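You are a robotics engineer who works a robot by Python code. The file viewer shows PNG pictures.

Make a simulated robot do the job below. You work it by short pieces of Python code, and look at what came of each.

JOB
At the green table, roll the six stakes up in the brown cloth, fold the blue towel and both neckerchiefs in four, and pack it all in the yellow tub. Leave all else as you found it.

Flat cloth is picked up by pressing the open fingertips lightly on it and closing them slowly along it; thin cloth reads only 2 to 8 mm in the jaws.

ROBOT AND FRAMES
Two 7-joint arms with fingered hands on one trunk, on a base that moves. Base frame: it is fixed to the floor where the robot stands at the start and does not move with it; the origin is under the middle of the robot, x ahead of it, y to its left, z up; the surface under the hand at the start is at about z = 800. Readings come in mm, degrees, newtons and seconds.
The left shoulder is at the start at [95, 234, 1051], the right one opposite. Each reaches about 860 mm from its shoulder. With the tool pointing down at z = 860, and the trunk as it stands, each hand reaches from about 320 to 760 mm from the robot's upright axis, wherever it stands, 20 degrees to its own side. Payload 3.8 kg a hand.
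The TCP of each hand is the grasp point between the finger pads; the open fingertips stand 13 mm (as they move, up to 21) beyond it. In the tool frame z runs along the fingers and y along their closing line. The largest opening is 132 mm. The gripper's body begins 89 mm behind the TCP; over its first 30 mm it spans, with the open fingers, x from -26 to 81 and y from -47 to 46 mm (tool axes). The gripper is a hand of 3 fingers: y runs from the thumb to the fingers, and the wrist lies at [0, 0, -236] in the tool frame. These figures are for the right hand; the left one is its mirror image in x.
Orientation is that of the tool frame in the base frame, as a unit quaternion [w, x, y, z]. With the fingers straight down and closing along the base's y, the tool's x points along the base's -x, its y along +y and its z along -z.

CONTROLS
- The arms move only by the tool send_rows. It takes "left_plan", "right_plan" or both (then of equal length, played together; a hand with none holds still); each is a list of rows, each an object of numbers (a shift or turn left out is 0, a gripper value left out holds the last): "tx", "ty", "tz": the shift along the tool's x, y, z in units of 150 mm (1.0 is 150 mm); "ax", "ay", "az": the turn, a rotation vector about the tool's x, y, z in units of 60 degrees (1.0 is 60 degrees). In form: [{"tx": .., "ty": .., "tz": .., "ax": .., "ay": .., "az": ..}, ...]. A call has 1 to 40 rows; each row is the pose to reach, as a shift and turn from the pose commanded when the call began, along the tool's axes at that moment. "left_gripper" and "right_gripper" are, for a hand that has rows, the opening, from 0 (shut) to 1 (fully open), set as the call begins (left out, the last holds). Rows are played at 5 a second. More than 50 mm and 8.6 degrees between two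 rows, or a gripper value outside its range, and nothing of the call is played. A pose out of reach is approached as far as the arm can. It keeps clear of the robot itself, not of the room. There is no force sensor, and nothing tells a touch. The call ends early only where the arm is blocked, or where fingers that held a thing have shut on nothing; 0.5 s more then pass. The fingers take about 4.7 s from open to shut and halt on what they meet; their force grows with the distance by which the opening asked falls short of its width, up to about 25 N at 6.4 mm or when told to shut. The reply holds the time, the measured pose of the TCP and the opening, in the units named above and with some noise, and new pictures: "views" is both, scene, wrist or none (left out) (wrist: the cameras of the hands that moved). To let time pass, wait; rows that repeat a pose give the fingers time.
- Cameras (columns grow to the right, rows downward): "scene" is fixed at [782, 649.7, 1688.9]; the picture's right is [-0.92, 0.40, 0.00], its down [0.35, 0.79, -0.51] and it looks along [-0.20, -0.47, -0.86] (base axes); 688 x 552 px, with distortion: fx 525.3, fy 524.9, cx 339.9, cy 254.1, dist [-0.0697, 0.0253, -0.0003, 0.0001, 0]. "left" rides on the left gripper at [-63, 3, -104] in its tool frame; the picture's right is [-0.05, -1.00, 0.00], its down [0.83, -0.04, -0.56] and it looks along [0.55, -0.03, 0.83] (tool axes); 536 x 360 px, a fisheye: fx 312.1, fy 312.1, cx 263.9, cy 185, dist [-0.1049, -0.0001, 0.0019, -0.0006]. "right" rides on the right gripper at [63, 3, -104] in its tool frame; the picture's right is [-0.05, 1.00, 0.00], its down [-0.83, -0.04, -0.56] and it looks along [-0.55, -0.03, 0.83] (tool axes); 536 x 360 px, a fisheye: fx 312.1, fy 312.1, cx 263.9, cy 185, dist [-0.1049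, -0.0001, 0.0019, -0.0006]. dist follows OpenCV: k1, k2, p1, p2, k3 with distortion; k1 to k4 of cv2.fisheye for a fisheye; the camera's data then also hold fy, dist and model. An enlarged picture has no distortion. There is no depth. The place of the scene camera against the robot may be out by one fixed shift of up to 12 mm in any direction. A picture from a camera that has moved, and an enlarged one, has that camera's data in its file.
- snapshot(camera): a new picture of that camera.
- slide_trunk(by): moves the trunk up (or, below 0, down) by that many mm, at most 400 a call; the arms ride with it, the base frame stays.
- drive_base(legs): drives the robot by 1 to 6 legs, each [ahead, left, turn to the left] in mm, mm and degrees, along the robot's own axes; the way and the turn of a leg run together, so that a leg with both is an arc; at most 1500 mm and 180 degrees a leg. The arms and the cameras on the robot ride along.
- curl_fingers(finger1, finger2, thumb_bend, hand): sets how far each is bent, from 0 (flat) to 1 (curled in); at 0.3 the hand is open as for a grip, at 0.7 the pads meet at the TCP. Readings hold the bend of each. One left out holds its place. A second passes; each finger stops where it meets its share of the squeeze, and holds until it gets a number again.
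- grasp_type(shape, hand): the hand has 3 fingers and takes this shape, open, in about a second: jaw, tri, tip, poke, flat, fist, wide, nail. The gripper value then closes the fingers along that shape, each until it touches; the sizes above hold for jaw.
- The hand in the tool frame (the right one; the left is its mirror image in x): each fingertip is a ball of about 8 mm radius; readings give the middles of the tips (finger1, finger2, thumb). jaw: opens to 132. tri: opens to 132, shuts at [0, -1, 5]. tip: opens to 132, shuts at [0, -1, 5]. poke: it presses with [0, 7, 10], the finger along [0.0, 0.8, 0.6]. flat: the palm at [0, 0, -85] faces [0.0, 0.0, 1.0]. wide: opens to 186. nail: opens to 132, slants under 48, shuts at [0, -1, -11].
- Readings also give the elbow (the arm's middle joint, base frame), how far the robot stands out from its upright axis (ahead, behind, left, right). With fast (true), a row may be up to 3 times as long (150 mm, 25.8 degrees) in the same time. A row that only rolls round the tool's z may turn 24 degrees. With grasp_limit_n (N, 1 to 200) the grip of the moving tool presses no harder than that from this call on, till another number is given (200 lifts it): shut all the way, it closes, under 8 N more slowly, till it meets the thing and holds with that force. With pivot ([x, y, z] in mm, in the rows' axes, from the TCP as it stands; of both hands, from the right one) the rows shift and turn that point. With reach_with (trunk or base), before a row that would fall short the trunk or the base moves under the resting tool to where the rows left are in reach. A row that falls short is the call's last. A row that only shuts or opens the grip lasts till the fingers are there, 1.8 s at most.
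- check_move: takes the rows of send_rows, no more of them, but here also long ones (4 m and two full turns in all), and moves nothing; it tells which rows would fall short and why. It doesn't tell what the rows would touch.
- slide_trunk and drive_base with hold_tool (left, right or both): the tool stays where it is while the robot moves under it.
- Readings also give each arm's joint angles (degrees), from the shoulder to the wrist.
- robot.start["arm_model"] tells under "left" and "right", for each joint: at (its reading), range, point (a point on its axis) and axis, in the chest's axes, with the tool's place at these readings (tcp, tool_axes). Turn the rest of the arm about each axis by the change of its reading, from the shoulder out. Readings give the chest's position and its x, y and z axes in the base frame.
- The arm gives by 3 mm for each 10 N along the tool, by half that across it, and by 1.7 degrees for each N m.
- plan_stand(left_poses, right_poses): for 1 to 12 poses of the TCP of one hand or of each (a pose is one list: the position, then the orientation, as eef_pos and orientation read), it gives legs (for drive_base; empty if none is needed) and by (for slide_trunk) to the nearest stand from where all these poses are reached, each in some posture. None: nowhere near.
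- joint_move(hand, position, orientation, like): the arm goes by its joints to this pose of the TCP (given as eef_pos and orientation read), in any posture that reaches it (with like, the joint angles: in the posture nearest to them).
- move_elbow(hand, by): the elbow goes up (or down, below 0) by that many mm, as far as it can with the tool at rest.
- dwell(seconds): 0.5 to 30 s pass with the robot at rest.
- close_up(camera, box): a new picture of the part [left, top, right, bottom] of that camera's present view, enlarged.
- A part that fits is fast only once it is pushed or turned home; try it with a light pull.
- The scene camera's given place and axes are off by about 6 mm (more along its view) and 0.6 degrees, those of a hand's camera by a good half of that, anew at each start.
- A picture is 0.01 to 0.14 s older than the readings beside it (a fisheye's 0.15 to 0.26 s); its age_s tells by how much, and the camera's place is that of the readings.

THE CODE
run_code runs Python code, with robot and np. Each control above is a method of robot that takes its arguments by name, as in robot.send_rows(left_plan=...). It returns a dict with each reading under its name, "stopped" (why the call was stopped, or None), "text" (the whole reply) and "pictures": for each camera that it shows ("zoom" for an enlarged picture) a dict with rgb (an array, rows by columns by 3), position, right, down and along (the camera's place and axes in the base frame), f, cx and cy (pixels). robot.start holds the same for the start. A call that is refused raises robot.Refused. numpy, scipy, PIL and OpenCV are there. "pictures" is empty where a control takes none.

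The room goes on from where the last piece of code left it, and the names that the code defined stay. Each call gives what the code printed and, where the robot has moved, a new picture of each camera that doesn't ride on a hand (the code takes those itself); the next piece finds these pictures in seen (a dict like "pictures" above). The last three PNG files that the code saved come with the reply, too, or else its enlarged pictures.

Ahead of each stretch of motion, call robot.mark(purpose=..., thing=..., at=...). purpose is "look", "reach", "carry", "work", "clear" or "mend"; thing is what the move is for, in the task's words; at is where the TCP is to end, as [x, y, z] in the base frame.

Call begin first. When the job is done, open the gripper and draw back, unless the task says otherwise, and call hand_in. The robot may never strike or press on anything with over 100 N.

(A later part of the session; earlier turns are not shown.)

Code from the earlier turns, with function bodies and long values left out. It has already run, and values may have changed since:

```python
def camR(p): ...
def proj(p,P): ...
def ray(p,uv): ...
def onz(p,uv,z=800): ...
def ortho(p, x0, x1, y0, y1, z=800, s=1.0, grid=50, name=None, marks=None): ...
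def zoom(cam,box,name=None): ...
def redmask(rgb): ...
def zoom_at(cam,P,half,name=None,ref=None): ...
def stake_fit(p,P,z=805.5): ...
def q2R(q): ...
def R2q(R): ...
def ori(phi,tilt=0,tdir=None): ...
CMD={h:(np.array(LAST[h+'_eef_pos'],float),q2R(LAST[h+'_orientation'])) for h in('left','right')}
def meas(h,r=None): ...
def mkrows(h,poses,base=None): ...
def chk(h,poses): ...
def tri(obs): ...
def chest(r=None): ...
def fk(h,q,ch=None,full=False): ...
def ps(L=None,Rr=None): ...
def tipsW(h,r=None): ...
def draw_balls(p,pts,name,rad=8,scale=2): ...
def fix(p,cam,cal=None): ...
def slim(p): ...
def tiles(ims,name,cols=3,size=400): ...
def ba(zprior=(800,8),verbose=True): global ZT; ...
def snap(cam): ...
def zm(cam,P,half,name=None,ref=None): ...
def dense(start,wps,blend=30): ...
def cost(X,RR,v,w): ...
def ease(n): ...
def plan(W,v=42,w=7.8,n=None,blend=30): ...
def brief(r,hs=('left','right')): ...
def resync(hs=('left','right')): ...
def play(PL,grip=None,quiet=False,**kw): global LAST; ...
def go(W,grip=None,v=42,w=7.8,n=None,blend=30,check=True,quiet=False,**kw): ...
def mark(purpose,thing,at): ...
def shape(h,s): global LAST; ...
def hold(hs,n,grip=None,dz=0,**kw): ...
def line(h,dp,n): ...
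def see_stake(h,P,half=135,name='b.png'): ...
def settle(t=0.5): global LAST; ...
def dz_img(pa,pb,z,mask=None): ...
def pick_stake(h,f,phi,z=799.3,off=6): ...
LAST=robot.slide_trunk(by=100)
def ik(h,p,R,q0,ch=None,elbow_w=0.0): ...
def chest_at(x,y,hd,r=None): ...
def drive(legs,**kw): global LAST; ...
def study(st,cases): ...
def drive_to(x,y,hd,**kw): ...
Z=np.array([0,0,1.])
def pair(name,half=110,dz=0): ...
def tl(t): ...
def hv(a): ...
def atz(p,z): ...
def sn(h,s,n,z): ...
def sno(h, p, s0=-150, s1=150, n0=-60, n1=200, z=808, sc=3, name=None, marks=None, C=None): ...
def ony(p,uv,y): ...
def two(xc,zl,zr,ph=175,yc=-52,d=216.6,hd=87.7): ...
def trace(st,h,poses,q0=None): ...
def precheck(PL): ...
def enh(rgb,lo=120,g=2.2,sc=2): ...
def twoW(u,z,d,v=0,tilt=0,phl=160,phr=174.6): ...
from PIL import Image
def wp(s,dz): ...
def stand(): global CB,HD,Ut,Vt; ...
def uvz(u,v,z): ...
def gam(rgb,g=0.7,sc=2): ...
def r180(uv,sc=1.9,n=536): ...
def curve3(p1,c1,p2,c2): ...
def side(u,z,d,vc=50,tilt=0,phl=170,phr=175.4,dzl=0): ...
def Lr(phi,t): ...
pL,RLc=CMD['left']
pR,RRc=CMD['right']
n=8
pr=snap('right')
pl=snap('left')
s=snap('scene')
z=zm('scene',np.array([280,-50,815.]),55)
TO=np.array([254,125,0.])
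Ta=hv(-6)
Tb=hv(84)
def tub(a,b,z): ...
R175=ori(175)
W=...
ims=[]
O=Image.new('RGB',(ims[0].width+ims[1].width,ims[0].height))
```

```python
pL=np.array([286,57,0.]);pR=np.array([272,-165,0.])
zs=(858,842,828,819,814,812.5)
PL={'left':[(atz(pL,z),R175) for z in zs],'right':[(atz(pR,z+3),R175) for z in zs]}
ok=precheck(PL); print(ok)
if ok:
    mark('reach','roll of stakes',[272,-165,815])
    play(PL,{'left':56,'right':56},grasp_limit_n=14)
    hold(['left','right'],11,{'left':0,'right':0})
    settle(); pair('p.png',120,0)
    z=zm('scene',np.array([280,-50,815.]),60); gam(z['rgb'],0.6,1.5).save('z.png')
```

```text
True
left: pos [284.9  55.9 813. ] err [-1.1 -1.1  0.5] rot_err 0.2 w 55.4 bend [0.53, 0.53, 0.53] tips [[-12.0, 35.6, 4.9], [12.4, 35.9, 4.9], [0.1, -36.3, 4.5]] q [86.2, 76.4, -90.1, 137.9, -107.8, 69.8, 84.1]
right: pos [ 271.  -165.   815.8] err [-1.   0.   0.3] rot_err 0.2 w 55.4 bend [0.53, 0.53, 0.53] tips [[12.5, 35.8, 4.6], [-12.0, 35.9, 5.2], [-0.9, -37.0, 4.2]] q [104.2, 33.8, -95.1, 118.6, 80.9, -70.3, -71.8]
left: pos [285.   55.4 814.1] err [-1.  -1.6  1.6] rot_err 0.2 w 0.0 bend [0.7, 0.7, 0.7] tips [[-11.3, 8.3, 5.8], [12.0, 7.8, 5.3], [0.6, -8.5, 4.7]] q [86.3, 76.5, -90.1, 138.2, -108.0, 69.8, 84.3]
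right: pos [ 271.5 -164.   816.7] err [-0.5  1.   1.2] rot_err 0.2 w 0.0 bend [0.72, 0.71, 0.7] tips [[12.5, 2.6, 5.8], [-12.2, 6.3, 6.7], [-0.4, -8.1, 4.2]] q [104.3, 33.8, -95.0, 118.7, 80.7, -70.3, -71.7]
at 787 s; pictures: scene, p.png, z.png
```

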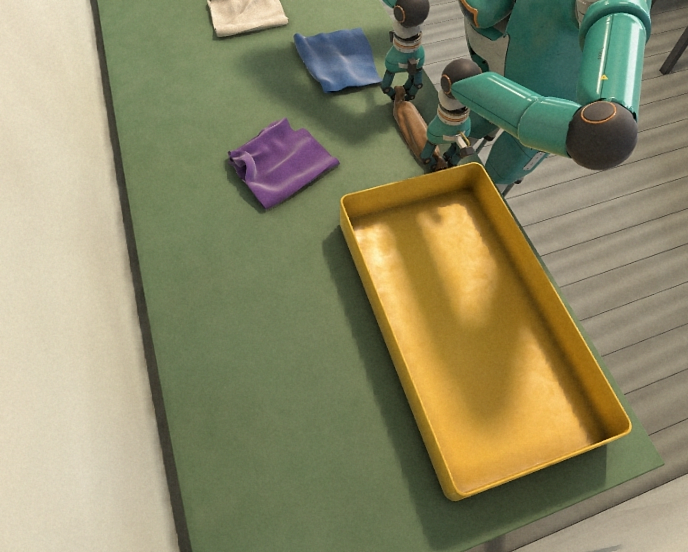

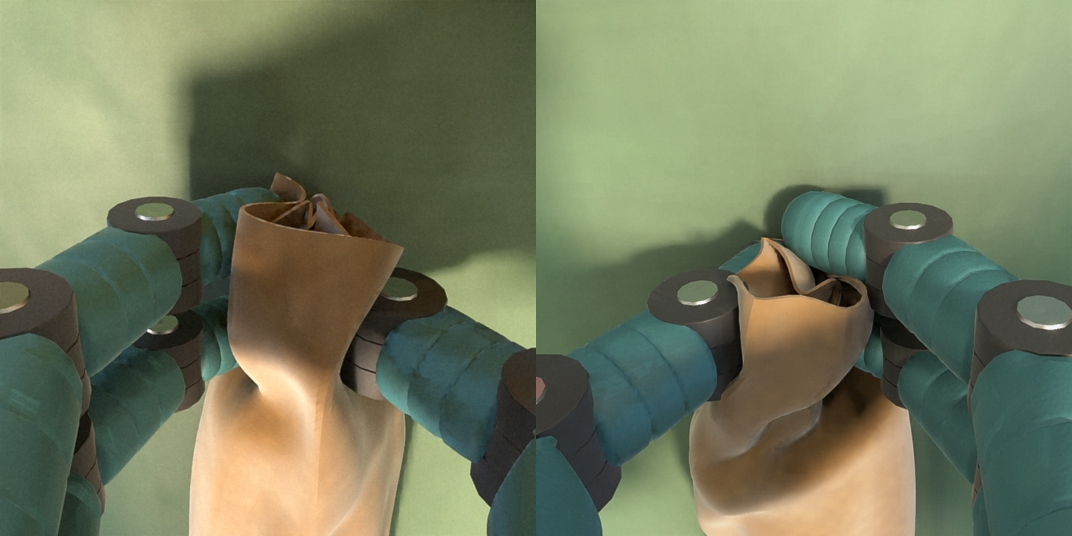

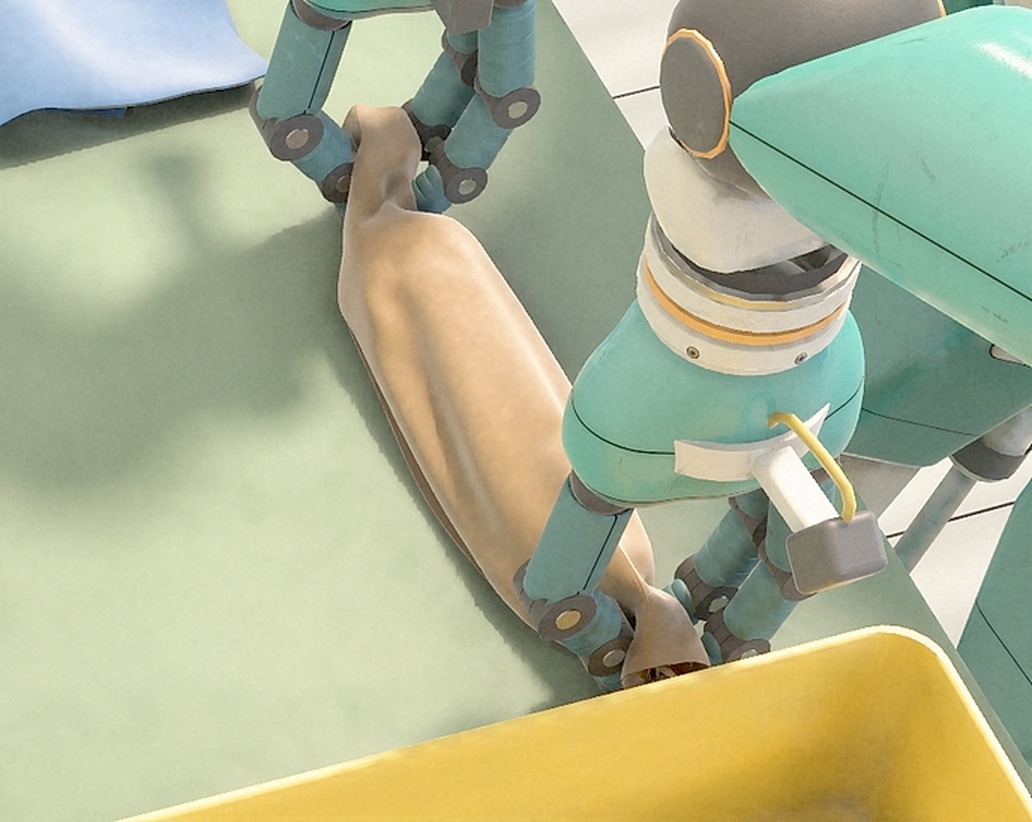

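```python
mark('carry','roll of stakes',tub(58,248,818))
W={'left':[(np.array([285.5,54,860.]),R175)],'right':[(np.array([272.3,-161,863.]),R175)]}
go(W,v=10,n=5)
settle(); pair('p.png',130,-10)
z=zm('scene',np.array([280,-50,845.]),60); gam(z['rgb'],0.6,1.5).save('z.png')
```

```text
left: pos [284.5  53.5 859.6] err [-1.  -0.5 -0.4] rot_err 0.3 w 0.0 bend [0.7, 0.7, 0.7] tips [[-11.3, 8.3, 5.8], [11.6, 6.4, 5.4], [0.6, -8.5, 4.7]] q [92.4, 79.5, -87.6, 140.9, -99.6, 72.6, 83.5]
right: pos [ 272.1 -161.2  863.1] err [-0.2 -0.2  0.1] rot_err 0.1 w 0.0 bend [0.72, 0.71, 0.7] tips [[12.5, 2.6, 5.8], [-12.2, 6.3, 6.7], [-0.4, -8.1, 4.2]] q [108.4, 35.8, -90.6, 120.5, 87.2, -73.1, -72.5]
at 791 s; pictures: scene, p.png, z.png
```

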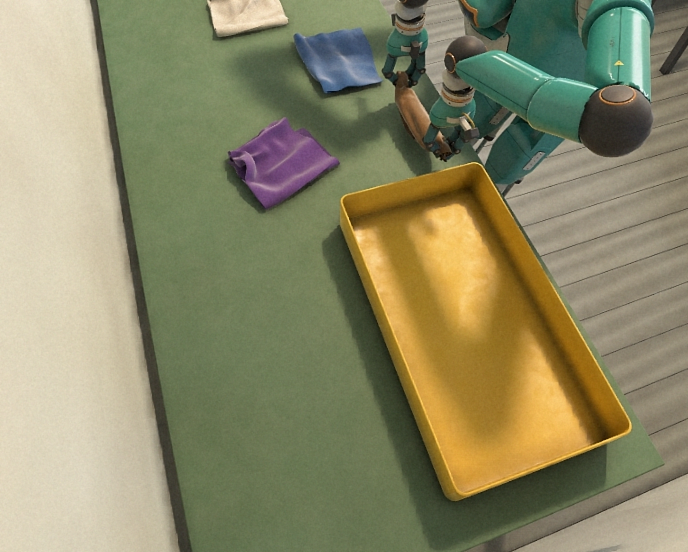

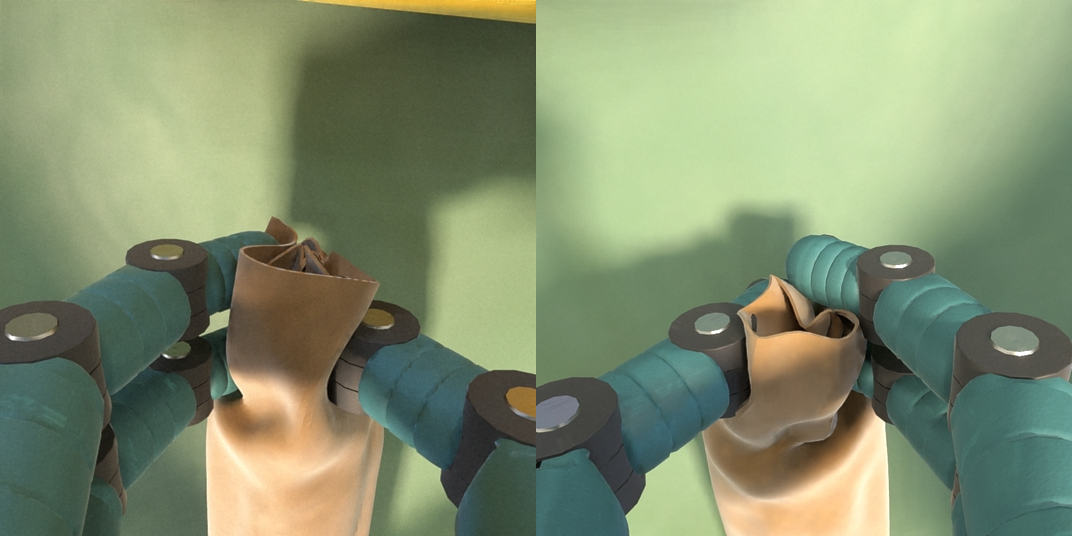

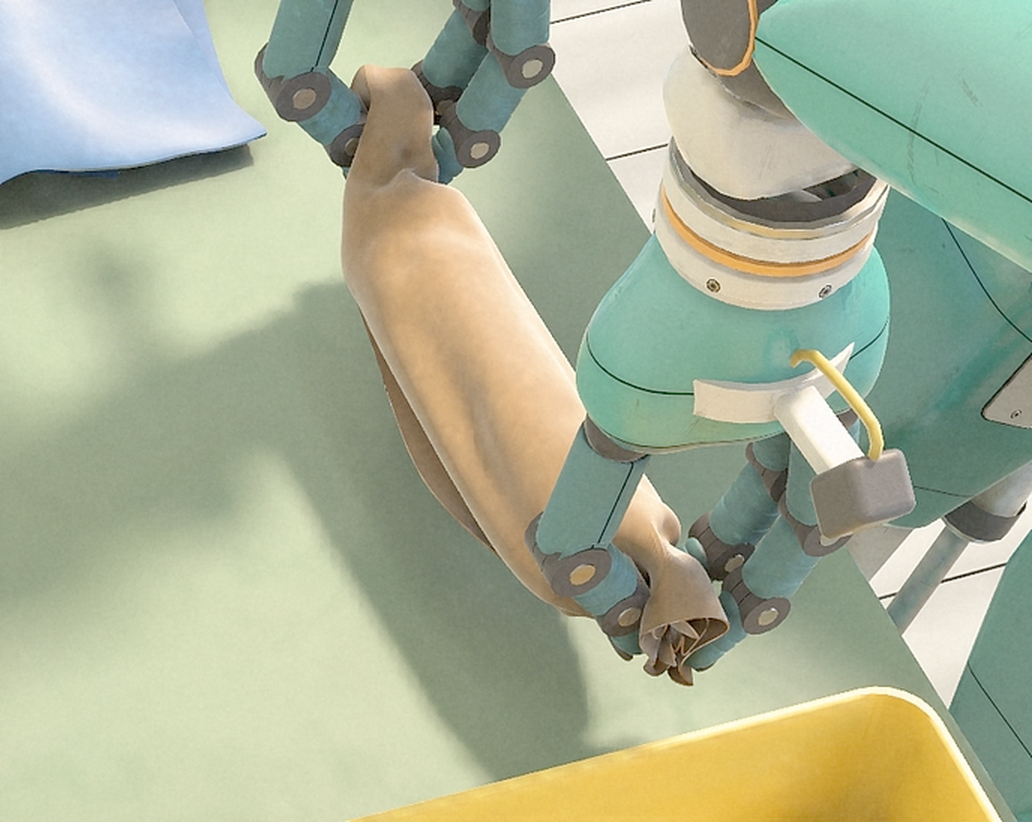

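```python
ST=(-15,250,-5.0)
def rel(P,st):
    d=np.array(P,float)-[st[0],st[1],0]; return float(d@hv(st[2])),float(d@hv(st[2]+90)),float(P[2])
fl=rel(tub(88,462,945),ST); fr=rel(tub(90,247,948),ST); print(fl,fr)
W={'left':[(np.array([292,58,925.]),R175),(uvz(*fl),ori(174))],'right':[(np.array([278.5,-157,928.]),R175),(uvz(*fr),ori(174))]}
cur=tuple(LAST['robot x, y, heading'])
t=trace(cur,'left',W['left']); print(t)
for row in trace(ST,'left',[(tub(88,462,945),ori(174)),(tub(75,462,860),ori(174)),(tub(58,462,820),ori(174,10,174))],q0=t[-1][1]): print(row)
t2=trace(cur,'right',W['right']); print(t2)
for row in trace(ST,'right',[(tub(90,247,948),ori(174)),(tub(75,247,860),ori(174)),(tub(60,247,823),ori(174,10,174))],q0=t2[-1][1]): print(row)
print(precheck(plan(W,24,7,None,25)))
```

```text
(374.9204505779242, 359.3143809334237, 945.0) (373.1678785842211, 144.31222166192495, 948.0)
[(0, [100, 85, -82, 141, -86, 77, 78], [227, 343, 1225]), (0, [97, 102, -83, 124, -80, 77, 42], [143, 386, 1241])]
(0, [97, 102, -83, 124, -80, 78, 42], [173, 773, 1241])
(0, [88, 98, -89, 126, -91, 66, 46], [187, 773, 1219])
(0, [85, 92, -92, 119, -86, 69, 43], [218, 762, 1197])
[(0, [114, 39, -85, 120, 97, -77, -75], [298, -449, 1226]), (0, [119, 16, -82, 86, 101, -82, -85], [303, -320, 1219])]
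(0, [119, 16, -82, 86, 101, -82, -86], [333, 66, 1219])
(0, [112, 12, -88, 87, 94, -75, -82], [336, 74, 1171])
(0, [105, 10, -88, 80, 99, -75, -90], [335, 74, 1131])
True
at 794 s; pictures: scene
```

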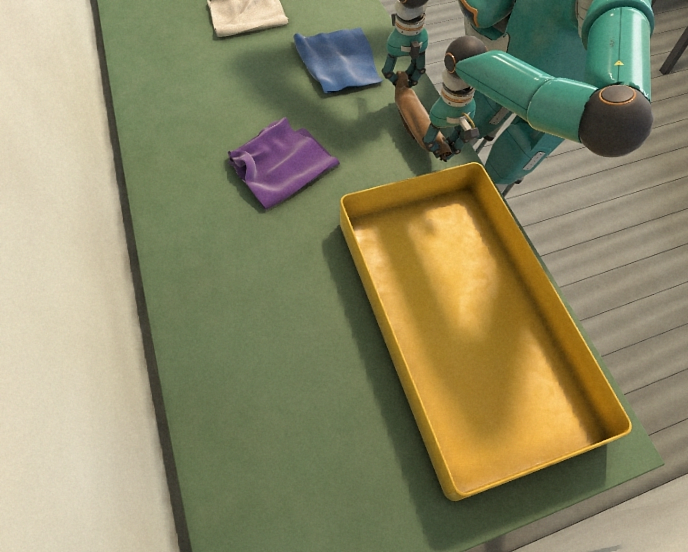

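```python
ST=(-15,195,-5.0)
fl=rel(tub(88,460,945),ST); fr=rel(tub(90,246,948),ST); print(fl,fr)
W={'left':[(np.array([292,58,930.]),R175),(uvz(*fl),ori(174))],'right':[(np.array([278.5,-156,933.]),R175),(uvz(*fr),ori(174))]}
t=trace(cur,'left',W['left']); t2=trace(cur,'right',W['right'])
tl_=trace(ST,'left',[(tub(88,460,945),ori(174)),(tub(58,460,820),ori(174,10,174))],q0=t[-1][1]); tr_=trace(ST,'right',[(tub(90,246,948),ori(174)),(tub(60,246,823),ori(174,10,174))],q0=t2[-1][1])
print(tl_,tr_)
if max(r[2][1] for r in tl_)<750 and max(r[0] for r in tl_+tr_)<2:
    go(W,v=26,blend=25)
    print(LAST['left_elbow'])
    drive_to(*ST); stand()
    print(LAST['left_elbow'])
    settle(); 
    pr=snap('right');pl=snap('left')
    gam(pl['rgb']).save('l.png');gam(pr['rgb']).save('r.png')
```

```text
(370.09197991392847, 412.1053939381569, 945.0) (368.3568603266626, 198.10308236181453, 948.0)
[(0, [96, 108, -85, 120, -79, 76, 31], [141, 727, 1246]), (0, [84, 97, -93, 115, -84, 67, 33], [191, 718, 1208])] [(0, [121, 6, -81, 73, 102, -83, -88], [319, 67, 1213]), (0, [107, 0, -87, 67, 101, -77, -93], [318, 75, 1126])]
left: pos [358.4 242.  943.8] err [-1.2 -0.3 -1.2] rot_err 0.4 w 0.0 bend [0.7, 0.7, 0.7] tips [[-11.3, 8.3, 5.8], [11.6, 6.4, 5.4], [0.6, -8.5, 4.7]] q [91.6, 107.7, -81.3, 120.4, -78.8, 75.9, 31.7]
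right: pos [338.8  28.6 947.6] err [-0.8 -0.6 -0.4] rot_err 0.1 w 0.0 bend [0.72, 0.71, 0.7] tips [[12.5, 2.6, 5.8], [-12.2, 6.3, 6.7], [-0.4, -8.1, 4.2]] q [121.0, 6.0, -82.0, 72.9, 102.8, -82.5, -88.1]
[109.0, 396.1, 1246.1]
base [-16.9, 187.5, -5.0] None 821.7
left: pos [389.1 566.5 944.1] err [0. 0. 0.] rot_err 0.0 w 0.0 bend [0.7, 0.7, 0.7] tips [[-11.3, 8.3, 5.8], [11.6, 6.4, 5.4], [0.6, -8.5, 4.7]] q [91.7, 107.8, -81.3, 120.4, -78.8, 75.9, 31.8]
right: pos [369.1 353.6 947.8] err [0. 0. 0.] rot_err 0.0 w 0.0 bend [0.72, 0.71, 0.7] tips [[12.5, 2.6, 5.8], [-12.2, 6.3, 6.7], [-0.4, -8.1, 4.2]] q [121.1, 6.0, -82.0, 73.0, 102.7, -82.5, -88.0]
[139.9, 720.9, 1245.9]
at 822 s; pictures: scene, l.png, r.png
```

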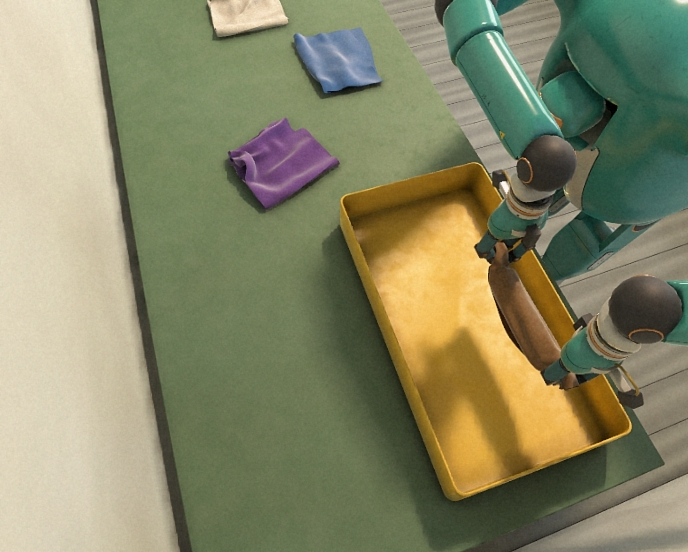

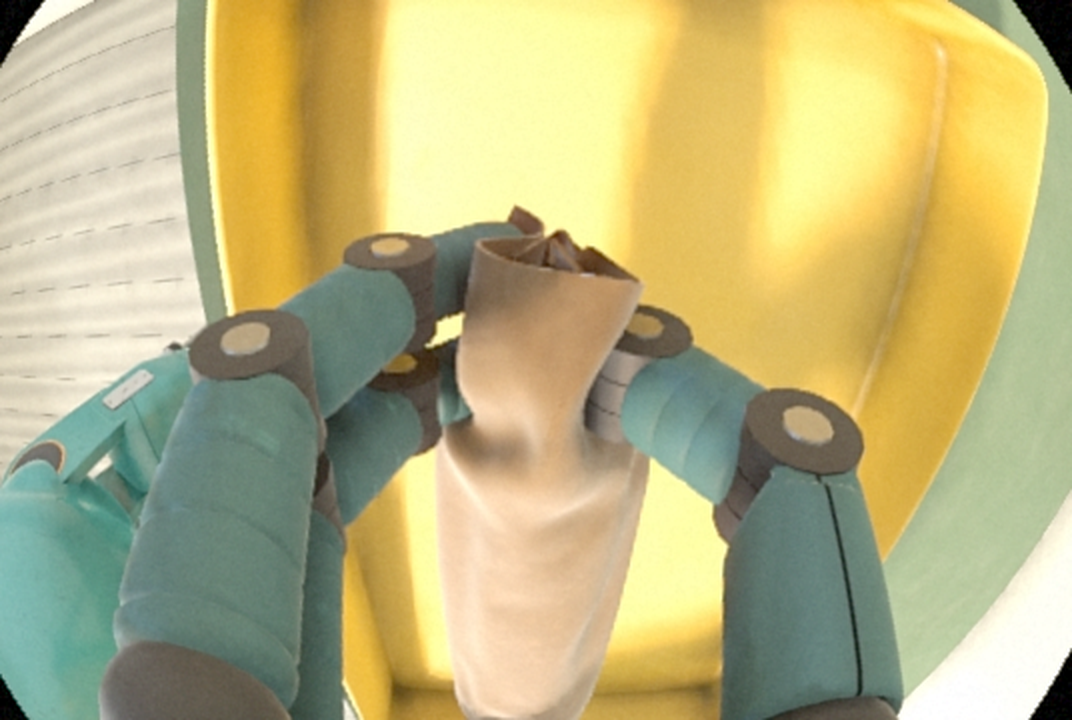

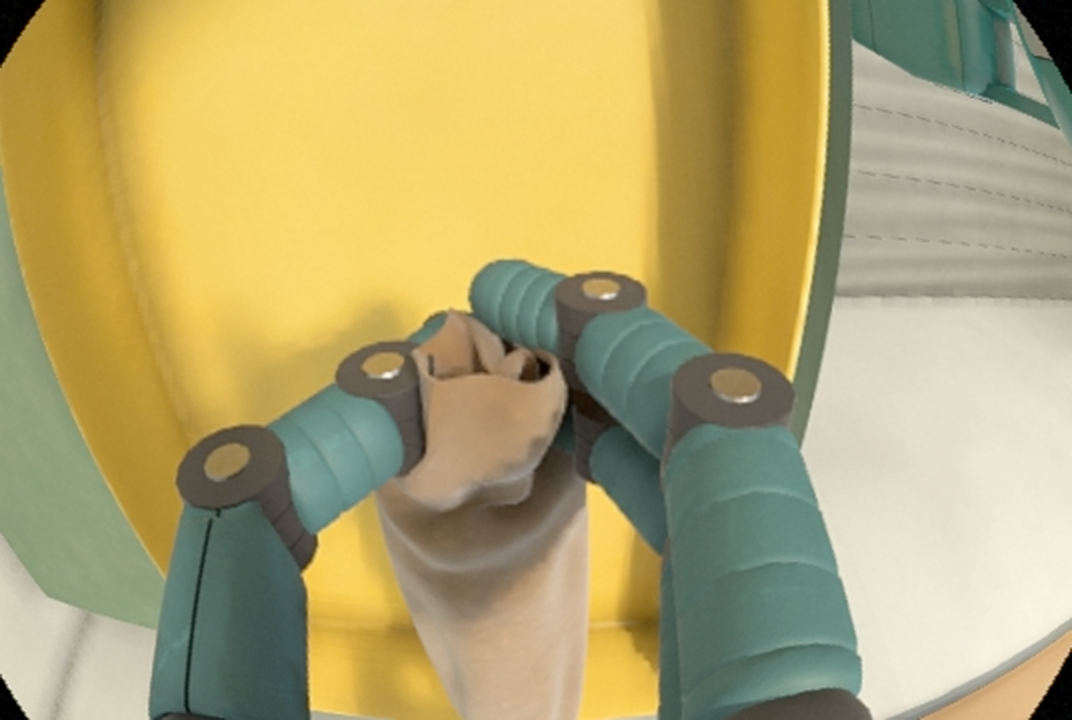

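```python
def ab(P): d=np.array(P)-TO; return round(float(d@Ta),1),round(float(d@Tb),1)
aL=[ab(onz(pl,np.array(uv)/2.,880)[0]) for uv in [(213,100),(226,280),(1043,100),(950,440)]]
aR=[ab(onz(pr,np.array(uv)/2.,880)[0]) for uv in [(820,100),(797,340),(20,250),(150,545)]]
print(aL,aR)
dL=np.mean([a[0] for a in aL[:2]]); dR=np.mean([a[0] for a in aR[:2]]); print(dL,dR)
assert abs(dL)<12 and abs(dR)<12
RT=ori(174,10,174)
W={'left':[(tub(dL+84,453,890),ori(174,4,174)),(tub(dL+76,453,842),RT),(tub(dL+64,453,821),RT)],
   'right':[(tub(dR+84,239,893),ori(174,4,174)),(tub(dR+76,239,845),RT),(tub(dR+64,239,824),RT)]}
mark('carry','roll of stakes',W['right'][-1][0])
go(W,v=20,blend=12)
print(LAST['left_elbow'])
settle(); pair('p.png',170,-5)
z=zm('scene',tub(60,350,820),90); gam(z['rgb'],0.7,1.5).save('z.png')
```

```text
[(-7.3, 493.9), (-9.0, 432.4), (289.8, 541.0), (291.8, 371.8)] [(-5.1, 192.9), (-6.5, 278.0), (302.4, 213.6), (300.8, 391.0)]
-8.15 -5.8
left: pos [357.  569.5 821.2] err [ 0.1 -0.2  0.2] rot_err 0.4 w 0.0 bend [0.7, 0.7, 0.7] tips [[-11.3, 8.3, 5.8], [11.6, 6.4, 5.4], [0.6, -8.5, 4.7]] q [79.0, 97.6, -87.8, 115.8, -85.1, 67.8, 33.3]
right: pos [336.6 356.  824.2] err [-0.3 -0.6  0.2] rot_err 0.2 w 0.0 bend [0.72, 0.71, 0.7] tips [[12.5, 2.6, 5.8], [-12.2, 6.3, 6.7], [-0.4, -8.1, 4.2]] q [107.1, 0.2, -87.4, 67.5, 100.9, -76.1, -92.4]
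[186.0, 714.9, 1205.1]
at 826 s; pictures: scene, p.png, z.png
```

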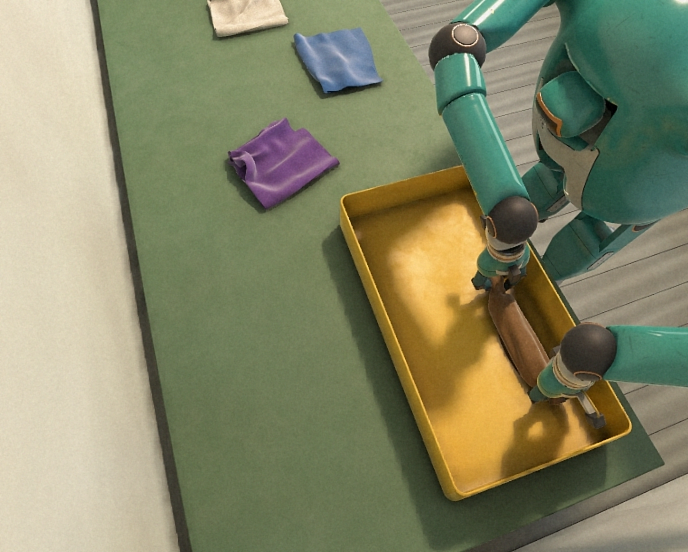

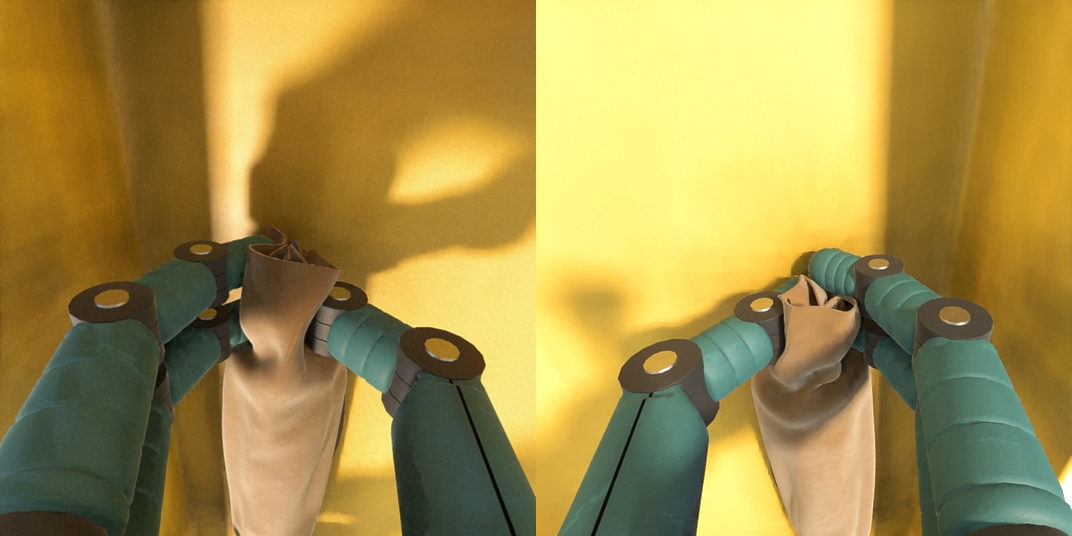

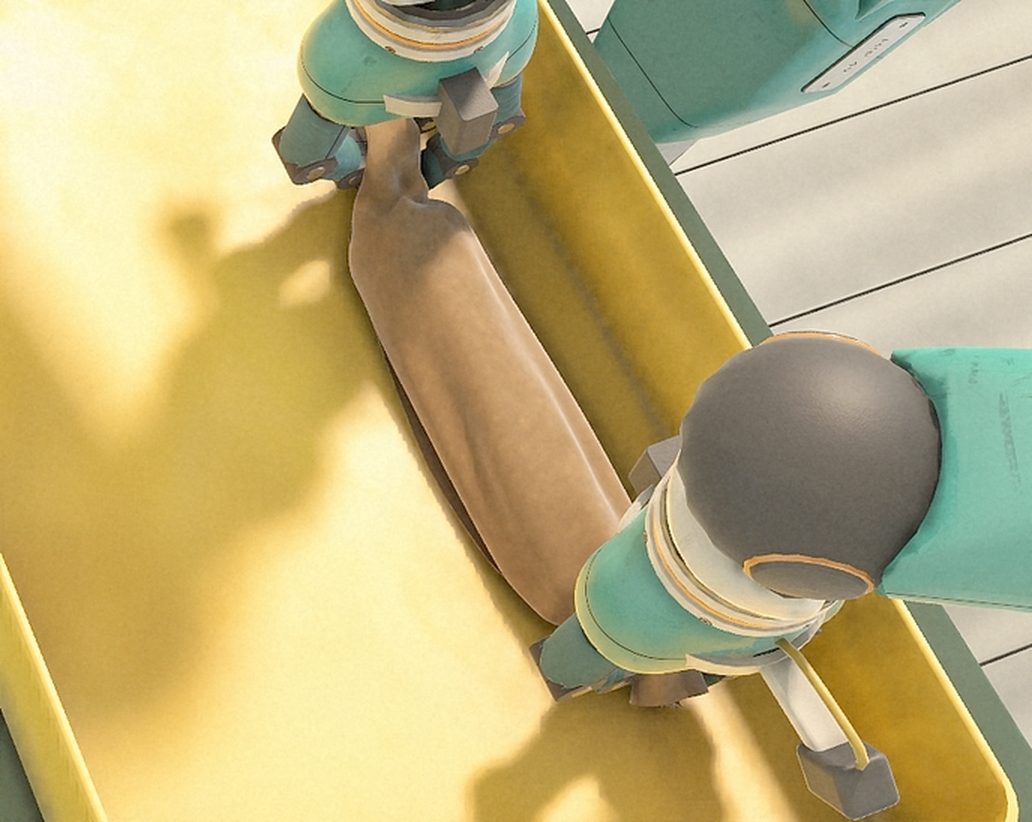

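```python
mark('clear','roll of stakes',tub(110,215,950))
pL,pR=CMD['left'][0].copy(),CMD['right'][0].copy()
n=8
play({'left':[(pL+(Ta*7+Z*1)*(i+1)/n,RT) for i in range(n)],'right':[(pR+(Ta*7+Z*1)*(i+1)/n,RT) for i in range(n)]},{'left':46,'right':46})
pL,pR=CMD['left'][0].copy(),CMD['right'][0].copy()
W={'left':[(pL+Tb*26+Z*8,RT),(pL+Tb*30+Ta*8+Z*50,RT),(tub(120,440,960),ori(165))],'right':[(pR-Tb*26+Z*8,RT),(pR-Tb*30+Ta*8+Z*50,RT),(tub(110,190,960),ori(160))]}
go(W,v=26,blend=12)
print(LAST['left_elbow'])
settle()
pr=snap('right');pl=snap('left')
gam(pl['rgb']).save('l.png');gam(pr['rgb']).save('r.png')
z=zm('scene',tub(60,350,820),90); gam(z['rgb'],0.7,1.5).save('z.png')
```

```text
left: pos [363.4 568.2 822. ] err [-0.5 -0.7  0. ] rot_err 0.3 w 46.1 bend [0.56, 0.56, 0.56] tips [[-11.6, 31.2, 5.5], [11.3, 31.1, 5.2], [0.3, -31.9, 4.7]] q [79.2, 96.7, -87.5, 114.6, -84.8, 68.3, 33.1]
right: pos [343.3 355.7 826.4] err [-0.5 -0.2  1.4] rot_err 0.4 w 44.5 bend [0.56, 0.56, 0.57] tips [[12.9, 30.1, 5.4], [-12.0, 30.6, 5.1], [-0.4, -31.8, 4.6]] q [107.2, 0.2, -87.0, 66.3, 101.0, -76.5, -93.5]
left: pos [419.4 549.2 960.1] err [ 0.1 -0.8  0.1] rot_err 0.1 w 46.1 bend [0.56, 0.56, 0.56] tips [[-11.6, 31.2, 5.5], [11.3, 31.1, 5.2], [0.3, -31.9, 4.7]] q [90.3, 101.6, -75.0, 114.8, -77.8, 80.9, 24.1]
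right: pos [382.9 301.6 960.2] err [-0.4 -0.9  0.2] rot_err 0.3 w 45.4 bend [0.56, 0.56, 0.56] tips [[12.9, 30.1, 5.4], [-12.0, 30.6, 5.1], [-0.4, -31.8, 4.6]] q [120.3, 15.6, -82.5, 81.9, 103.7, -82.2, -74.8]
[172.1, 713.0, 1237.1]
at 831 s; pictures: scene, l.png, r.png, z.png
```

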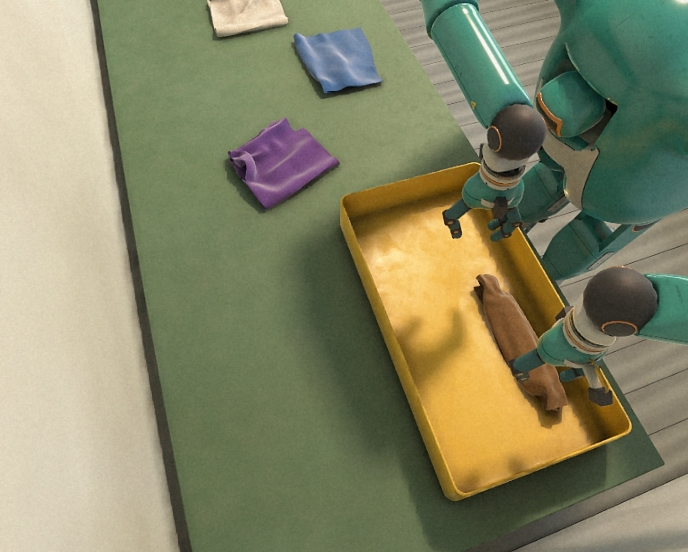

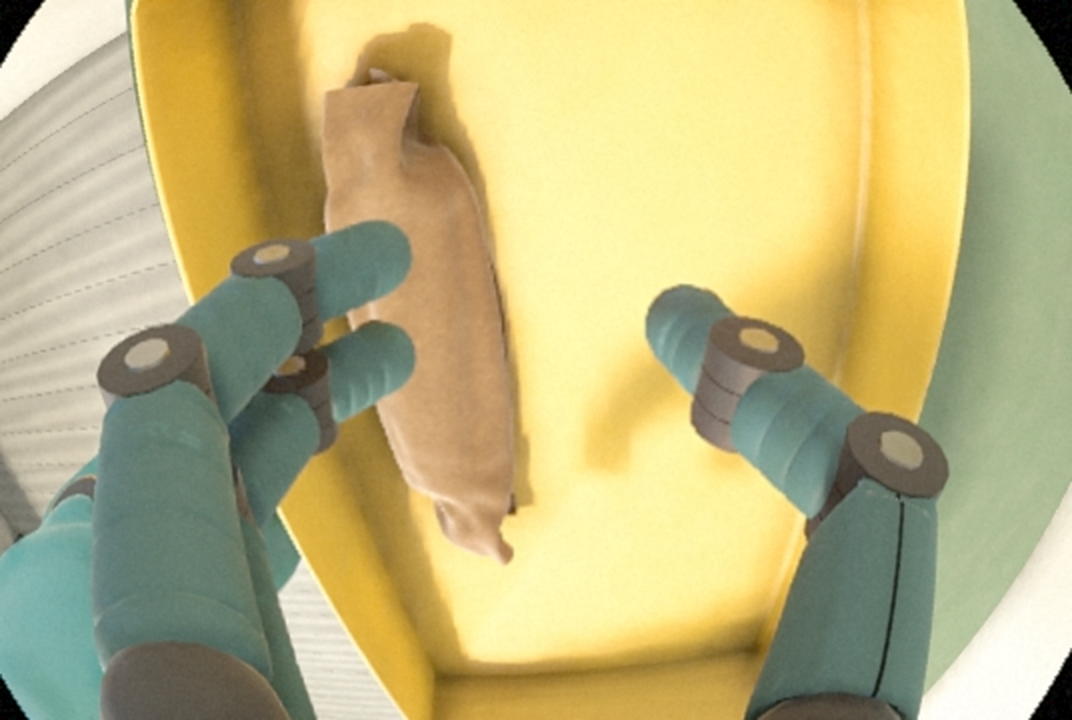

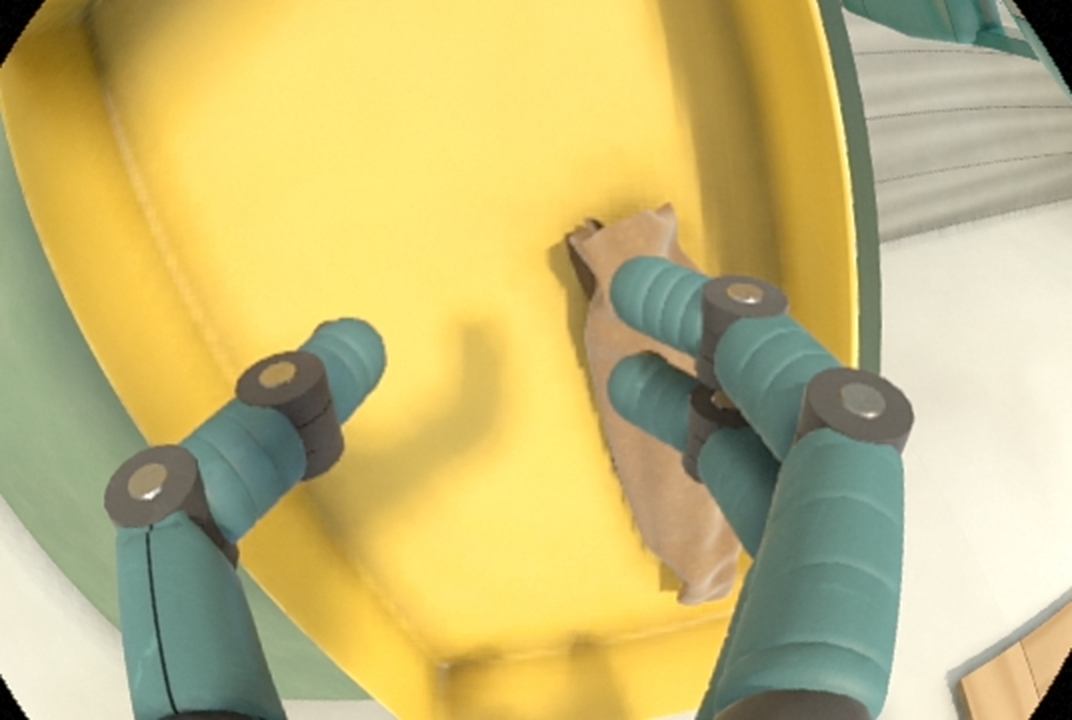

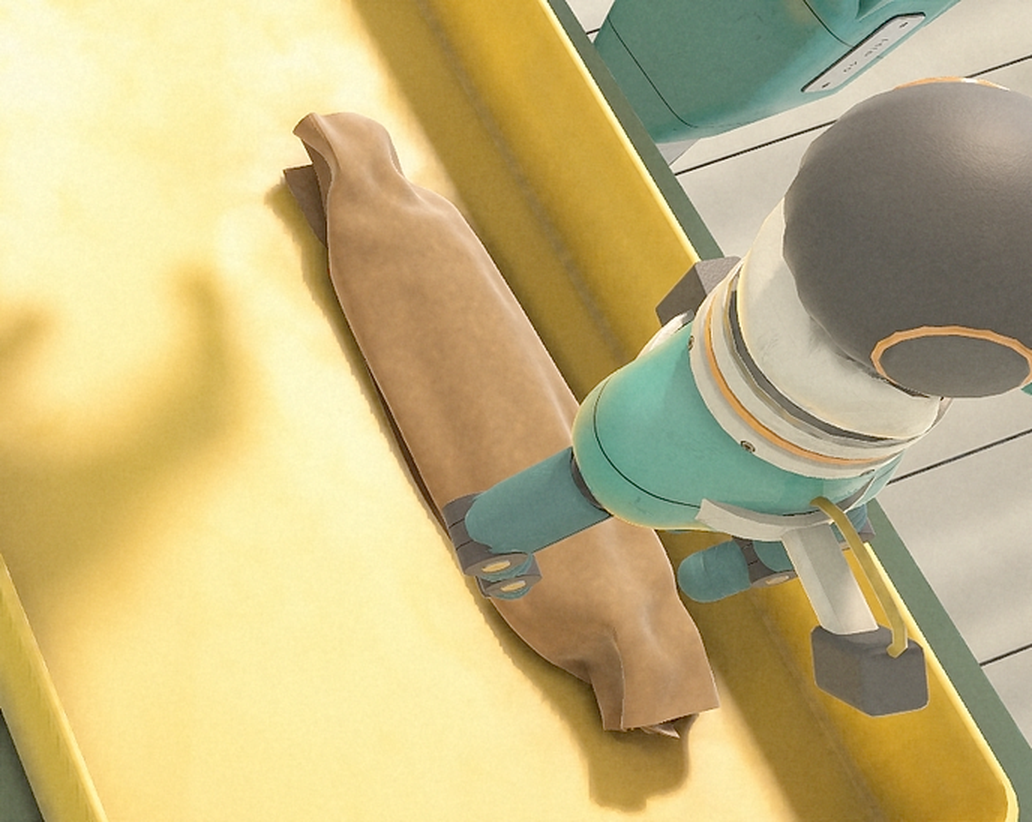

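```python
mark('reach','purple neckerchief',[517,-48,880])
drive_to(78,140,-5.0); stand()
RP=ori(109)
W={'left':[(np.array([620,250,975.]),ori(135)),(np.array([642,10,925.]),RP),(np.array([643,-3,875.]),RP)],
   'right':[(np.array([500,100,975.]),ori(135)),(np.array([516,-42,928.]),RP),(np.array([517,-48,878.]),RP)]}
ok=precheck(plan(W,45,7.8,None,25)); print(ok)
if ok:
    go(W,grip={'left':40,'right':40},v=45,blend=25)
    settle()
    ims=[]
    for h in ('left','right'):
        p=snap(h); T=tipsW(h).copy(); c=CMD[h][0]
        ims.append(ortho(p,c[0]-70,c[0]+70,c[1]-70,c[1]+60,812,4.2,10,marks=T))
    O=Image.new('RGB',(ims[0].width+ims[1].width,ims[0].height)); O.paste(ims[0],(0,0)); O.paste(ims[1],(ims[0].width,0)); O.save('o.png')
    pair('p.png',130,-55)
```

```text
base [75.4, 139.4, -5.0] None 832.7
left: pos [514.4 503.9 960.2] err [0. 0. 0.] rot_err 0.0 w 46.1 bend [0.56, 0.56, 0.56] tips [[-11.6, 31.2, 5.5], [11.3, 31.1, 5.2], [0.3, -31.9, 4.7]] q [90.3, 101.6, -75.0, 114.8, -77.8, 80.9, 24.1]
right: pos [478.4 256.6 960.5] err [0. 0. 0.] rot_err 0.0 w 45.4 bend [0.56, 0.56, 0.56] tips [[12.9, 30.1, 5.4], [-12.0, 30.6, 5.1], [-0.4, -31.8, 4.6]] q [120.3, 15.5, -82.6, 81.8, 103.6, -82.2, -74.8]
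True
left: pos [643.   -3.4 875.3] err [ 0.  -0.4  0.3] rot_err 0.3 w 41.4 bend [0.58, 0.58, 0.57] tips [[-12.3, 28.3, 5.3], [12.0, 28.2, 4.7], [-0.3, -29.0, 3.8]] q [107.6, 2.1, -78.2, 27.0, -88.1, 84.6, -19.3]
right: pos [517.1 -48.6 877.5] err [ 0.1 -0.6 -0.5] rot_err 0.2 w 39.4 bend [0.58, 0.58, 0.58] tips [[11.7, 27.6, 5.0], [-11.3, 28.1, 5.9], [0.2, -28.6, 4.4]] q [105.2, 60.4, -93.2, 108.9, 94.3, -71.2, -44.4]
at 837 s; pictures: scene, o.png, p.png
```

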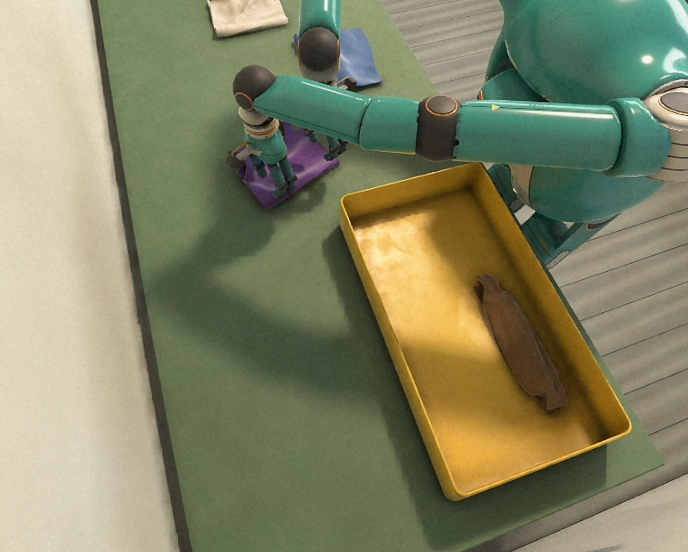

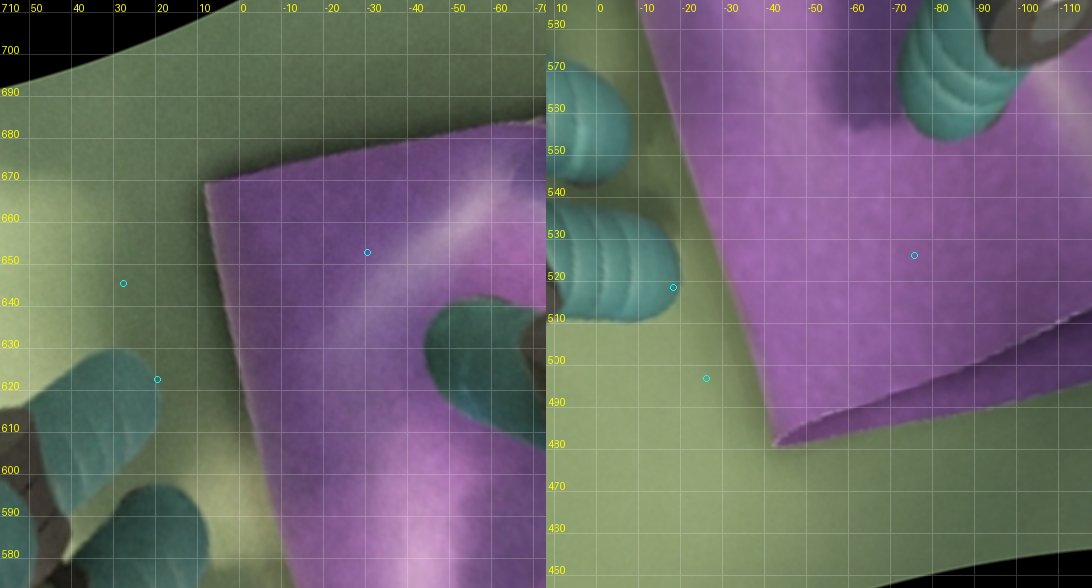

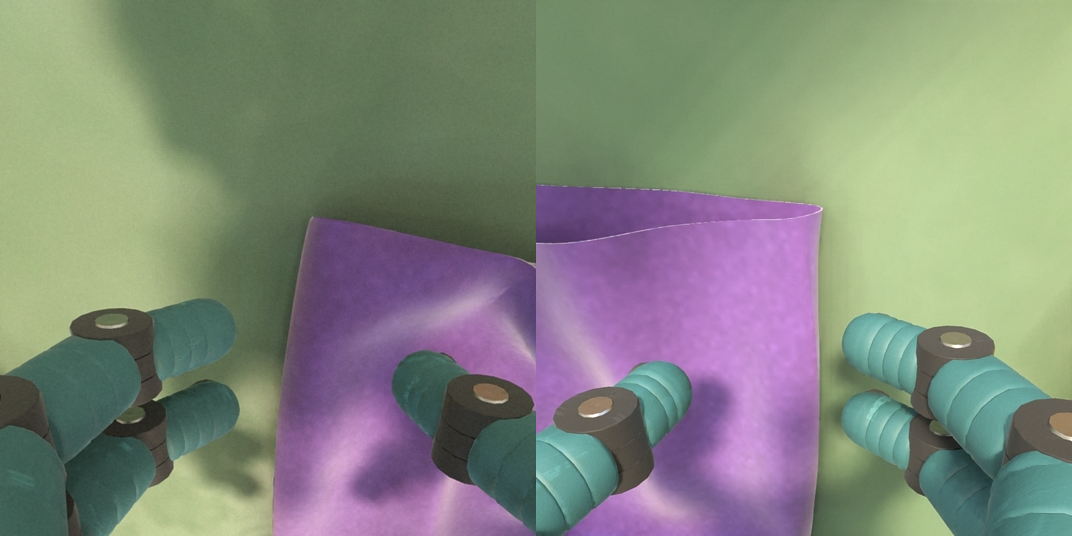

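```python
RPl,RPr=ori(103),ori(107)
pL=np.array([647,-13,0.]);pR=np.array([523,-47,0.])
zs=(855,838,826,818,814,813)
PL={'left':[(atz(pL,z),RPl) for z in zs],'right':[(atz(pR,z+3),RPr) for z in zs]}
ok=precheck(PL); print(ok)
if ok:
    play(PL)
    hold(['left','right'],9,{'left':0,'right':0})
    settle(); pair('p.png',120,0)
    z=zm('scene',np.array([590,-60,820.]),60); gam(z['rgb'],0.6,1.5).save('z.png')
```

```text
left hand would fall short: row 1, 2, 3, 4, 5, 6 (row 1: the arm is stretched; short by 10.0 mm and 3.0 degrees; the last pose is in reach with the trunk moved by -50.0 mm; with reach_with the robot looks for a place from which the rows are in reach)
left fingertips at the last pose, as now bent (base frame): [[652.0, 17.0, 808.0], [629.0, 11.0, 808.0], [654.0, -41.0, 809.0]]
right fingertips at the last pose, as now bent (base frame): [[503.0, -24.0, 811.0], [526.0, -17.0, 811.0], [531.0, -75.0, 812.0]]
False
at 837 s; pictures: scene
```

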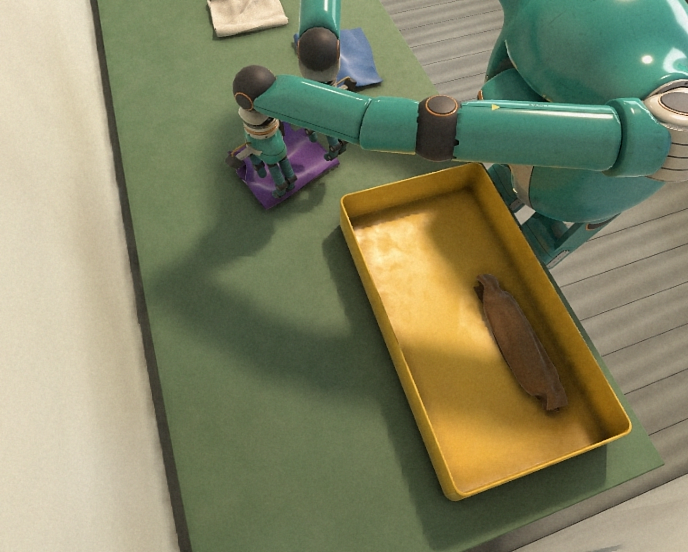

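```python
LAST=robot.slide_trunk(by=-50,hold_tool='both'); brief(LAST,['left','right']); resync(['left','right'])
ok=precheck(PL); print(ok)
if ok:
    play(PL)
    hold(['left','right'],9,{'left':0,'right':0})
    settle(); pair('p.png',120,0)
    z=zm('scene',np.array([590,-60,820.]),60); gam(z['rgb'],0.6,1.5).save('z.png')
```

```text
left: pos [643.4  -3.7 876.2] err [ 0.4 -0.7  1.2] rot_err 0.2 w 41.4 bend [0.58, 0.58, 0.57] tips [[-12.3, 28.3, 5.3], [12.0, 28.2, 4.7], [-0.3, -29.0, 3.8]] q [118.0, 13.3, -75.8, 45.9, -88.1, 89.7, -8.3]
right: pos [516.7 -48.1 878.7] err [-0.3 -0.1  0.7] rot_err 0.3 w 39.4 bend [0.58, 0.58, 0.58] tips [[11.7, 27.6, 5.0], [-11.3, 28.1, 5.9], [0.2, -28.6, 4.4]] q [116.2, 67.1, -87.4, 115.4, 98.3, -78.4, -41.6]
True
left: pos [646.3 -13.1 814. ] err [-0.7 -0.1  1. ] rot_err 0.4 w 41.0 bend [0.58, 0.58, 0.57] tips [[-12.3, 28.3, 5.3], [12.0, 28.2, 4.7], [-0.3, -29.0, 3.8]] q [113.5, 7.9, -78.0, 38.3, -90.1, 84.3, -18.0]
right: pos [523.6 -47.6 817.5] err [ 0.6 -0.6  1.5] rot_err 0.4 w 40.0 bend [0.58, 0.58, 0.58] tips [[11.7, 27.6, 5.0], [-11.3, 28.1, 5.9], [0.2, -28.6, 4.4]] q [109.8, 63.6, -89.9, 113.0, 91.0, -73.7, -39.3]
left: pos [645.7 -12.5 814. ] err [-1.3  0.5  1. ] rot_err 0.3 w 7.7 bend [0.72, 0.71, 0.66] tips [[-11.6, 3.0, 4.8], [12.3, 6.3, 3.4], [-0.3, -12.9, 2.6]] q [113.5, 7.8, -78.1, 38.3, -90.1, 84.6, -17.9]
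right: pos [524.4 -45.9 817.7] err [1.4 1.1 1.7] rot_err 0.5 w 0.0 bend [0.72, 0.72, 0.69] tips [[12.1, 3.2, 4.6], [-12.2, 3.2, 4.3], [-0.2, -9.9, 3.0]] q [109.7, 63.6, -89.7, 112.9, 91.1, -73.4, -39.5]
at 845 s; pictures: scene, p.png, z.png
```

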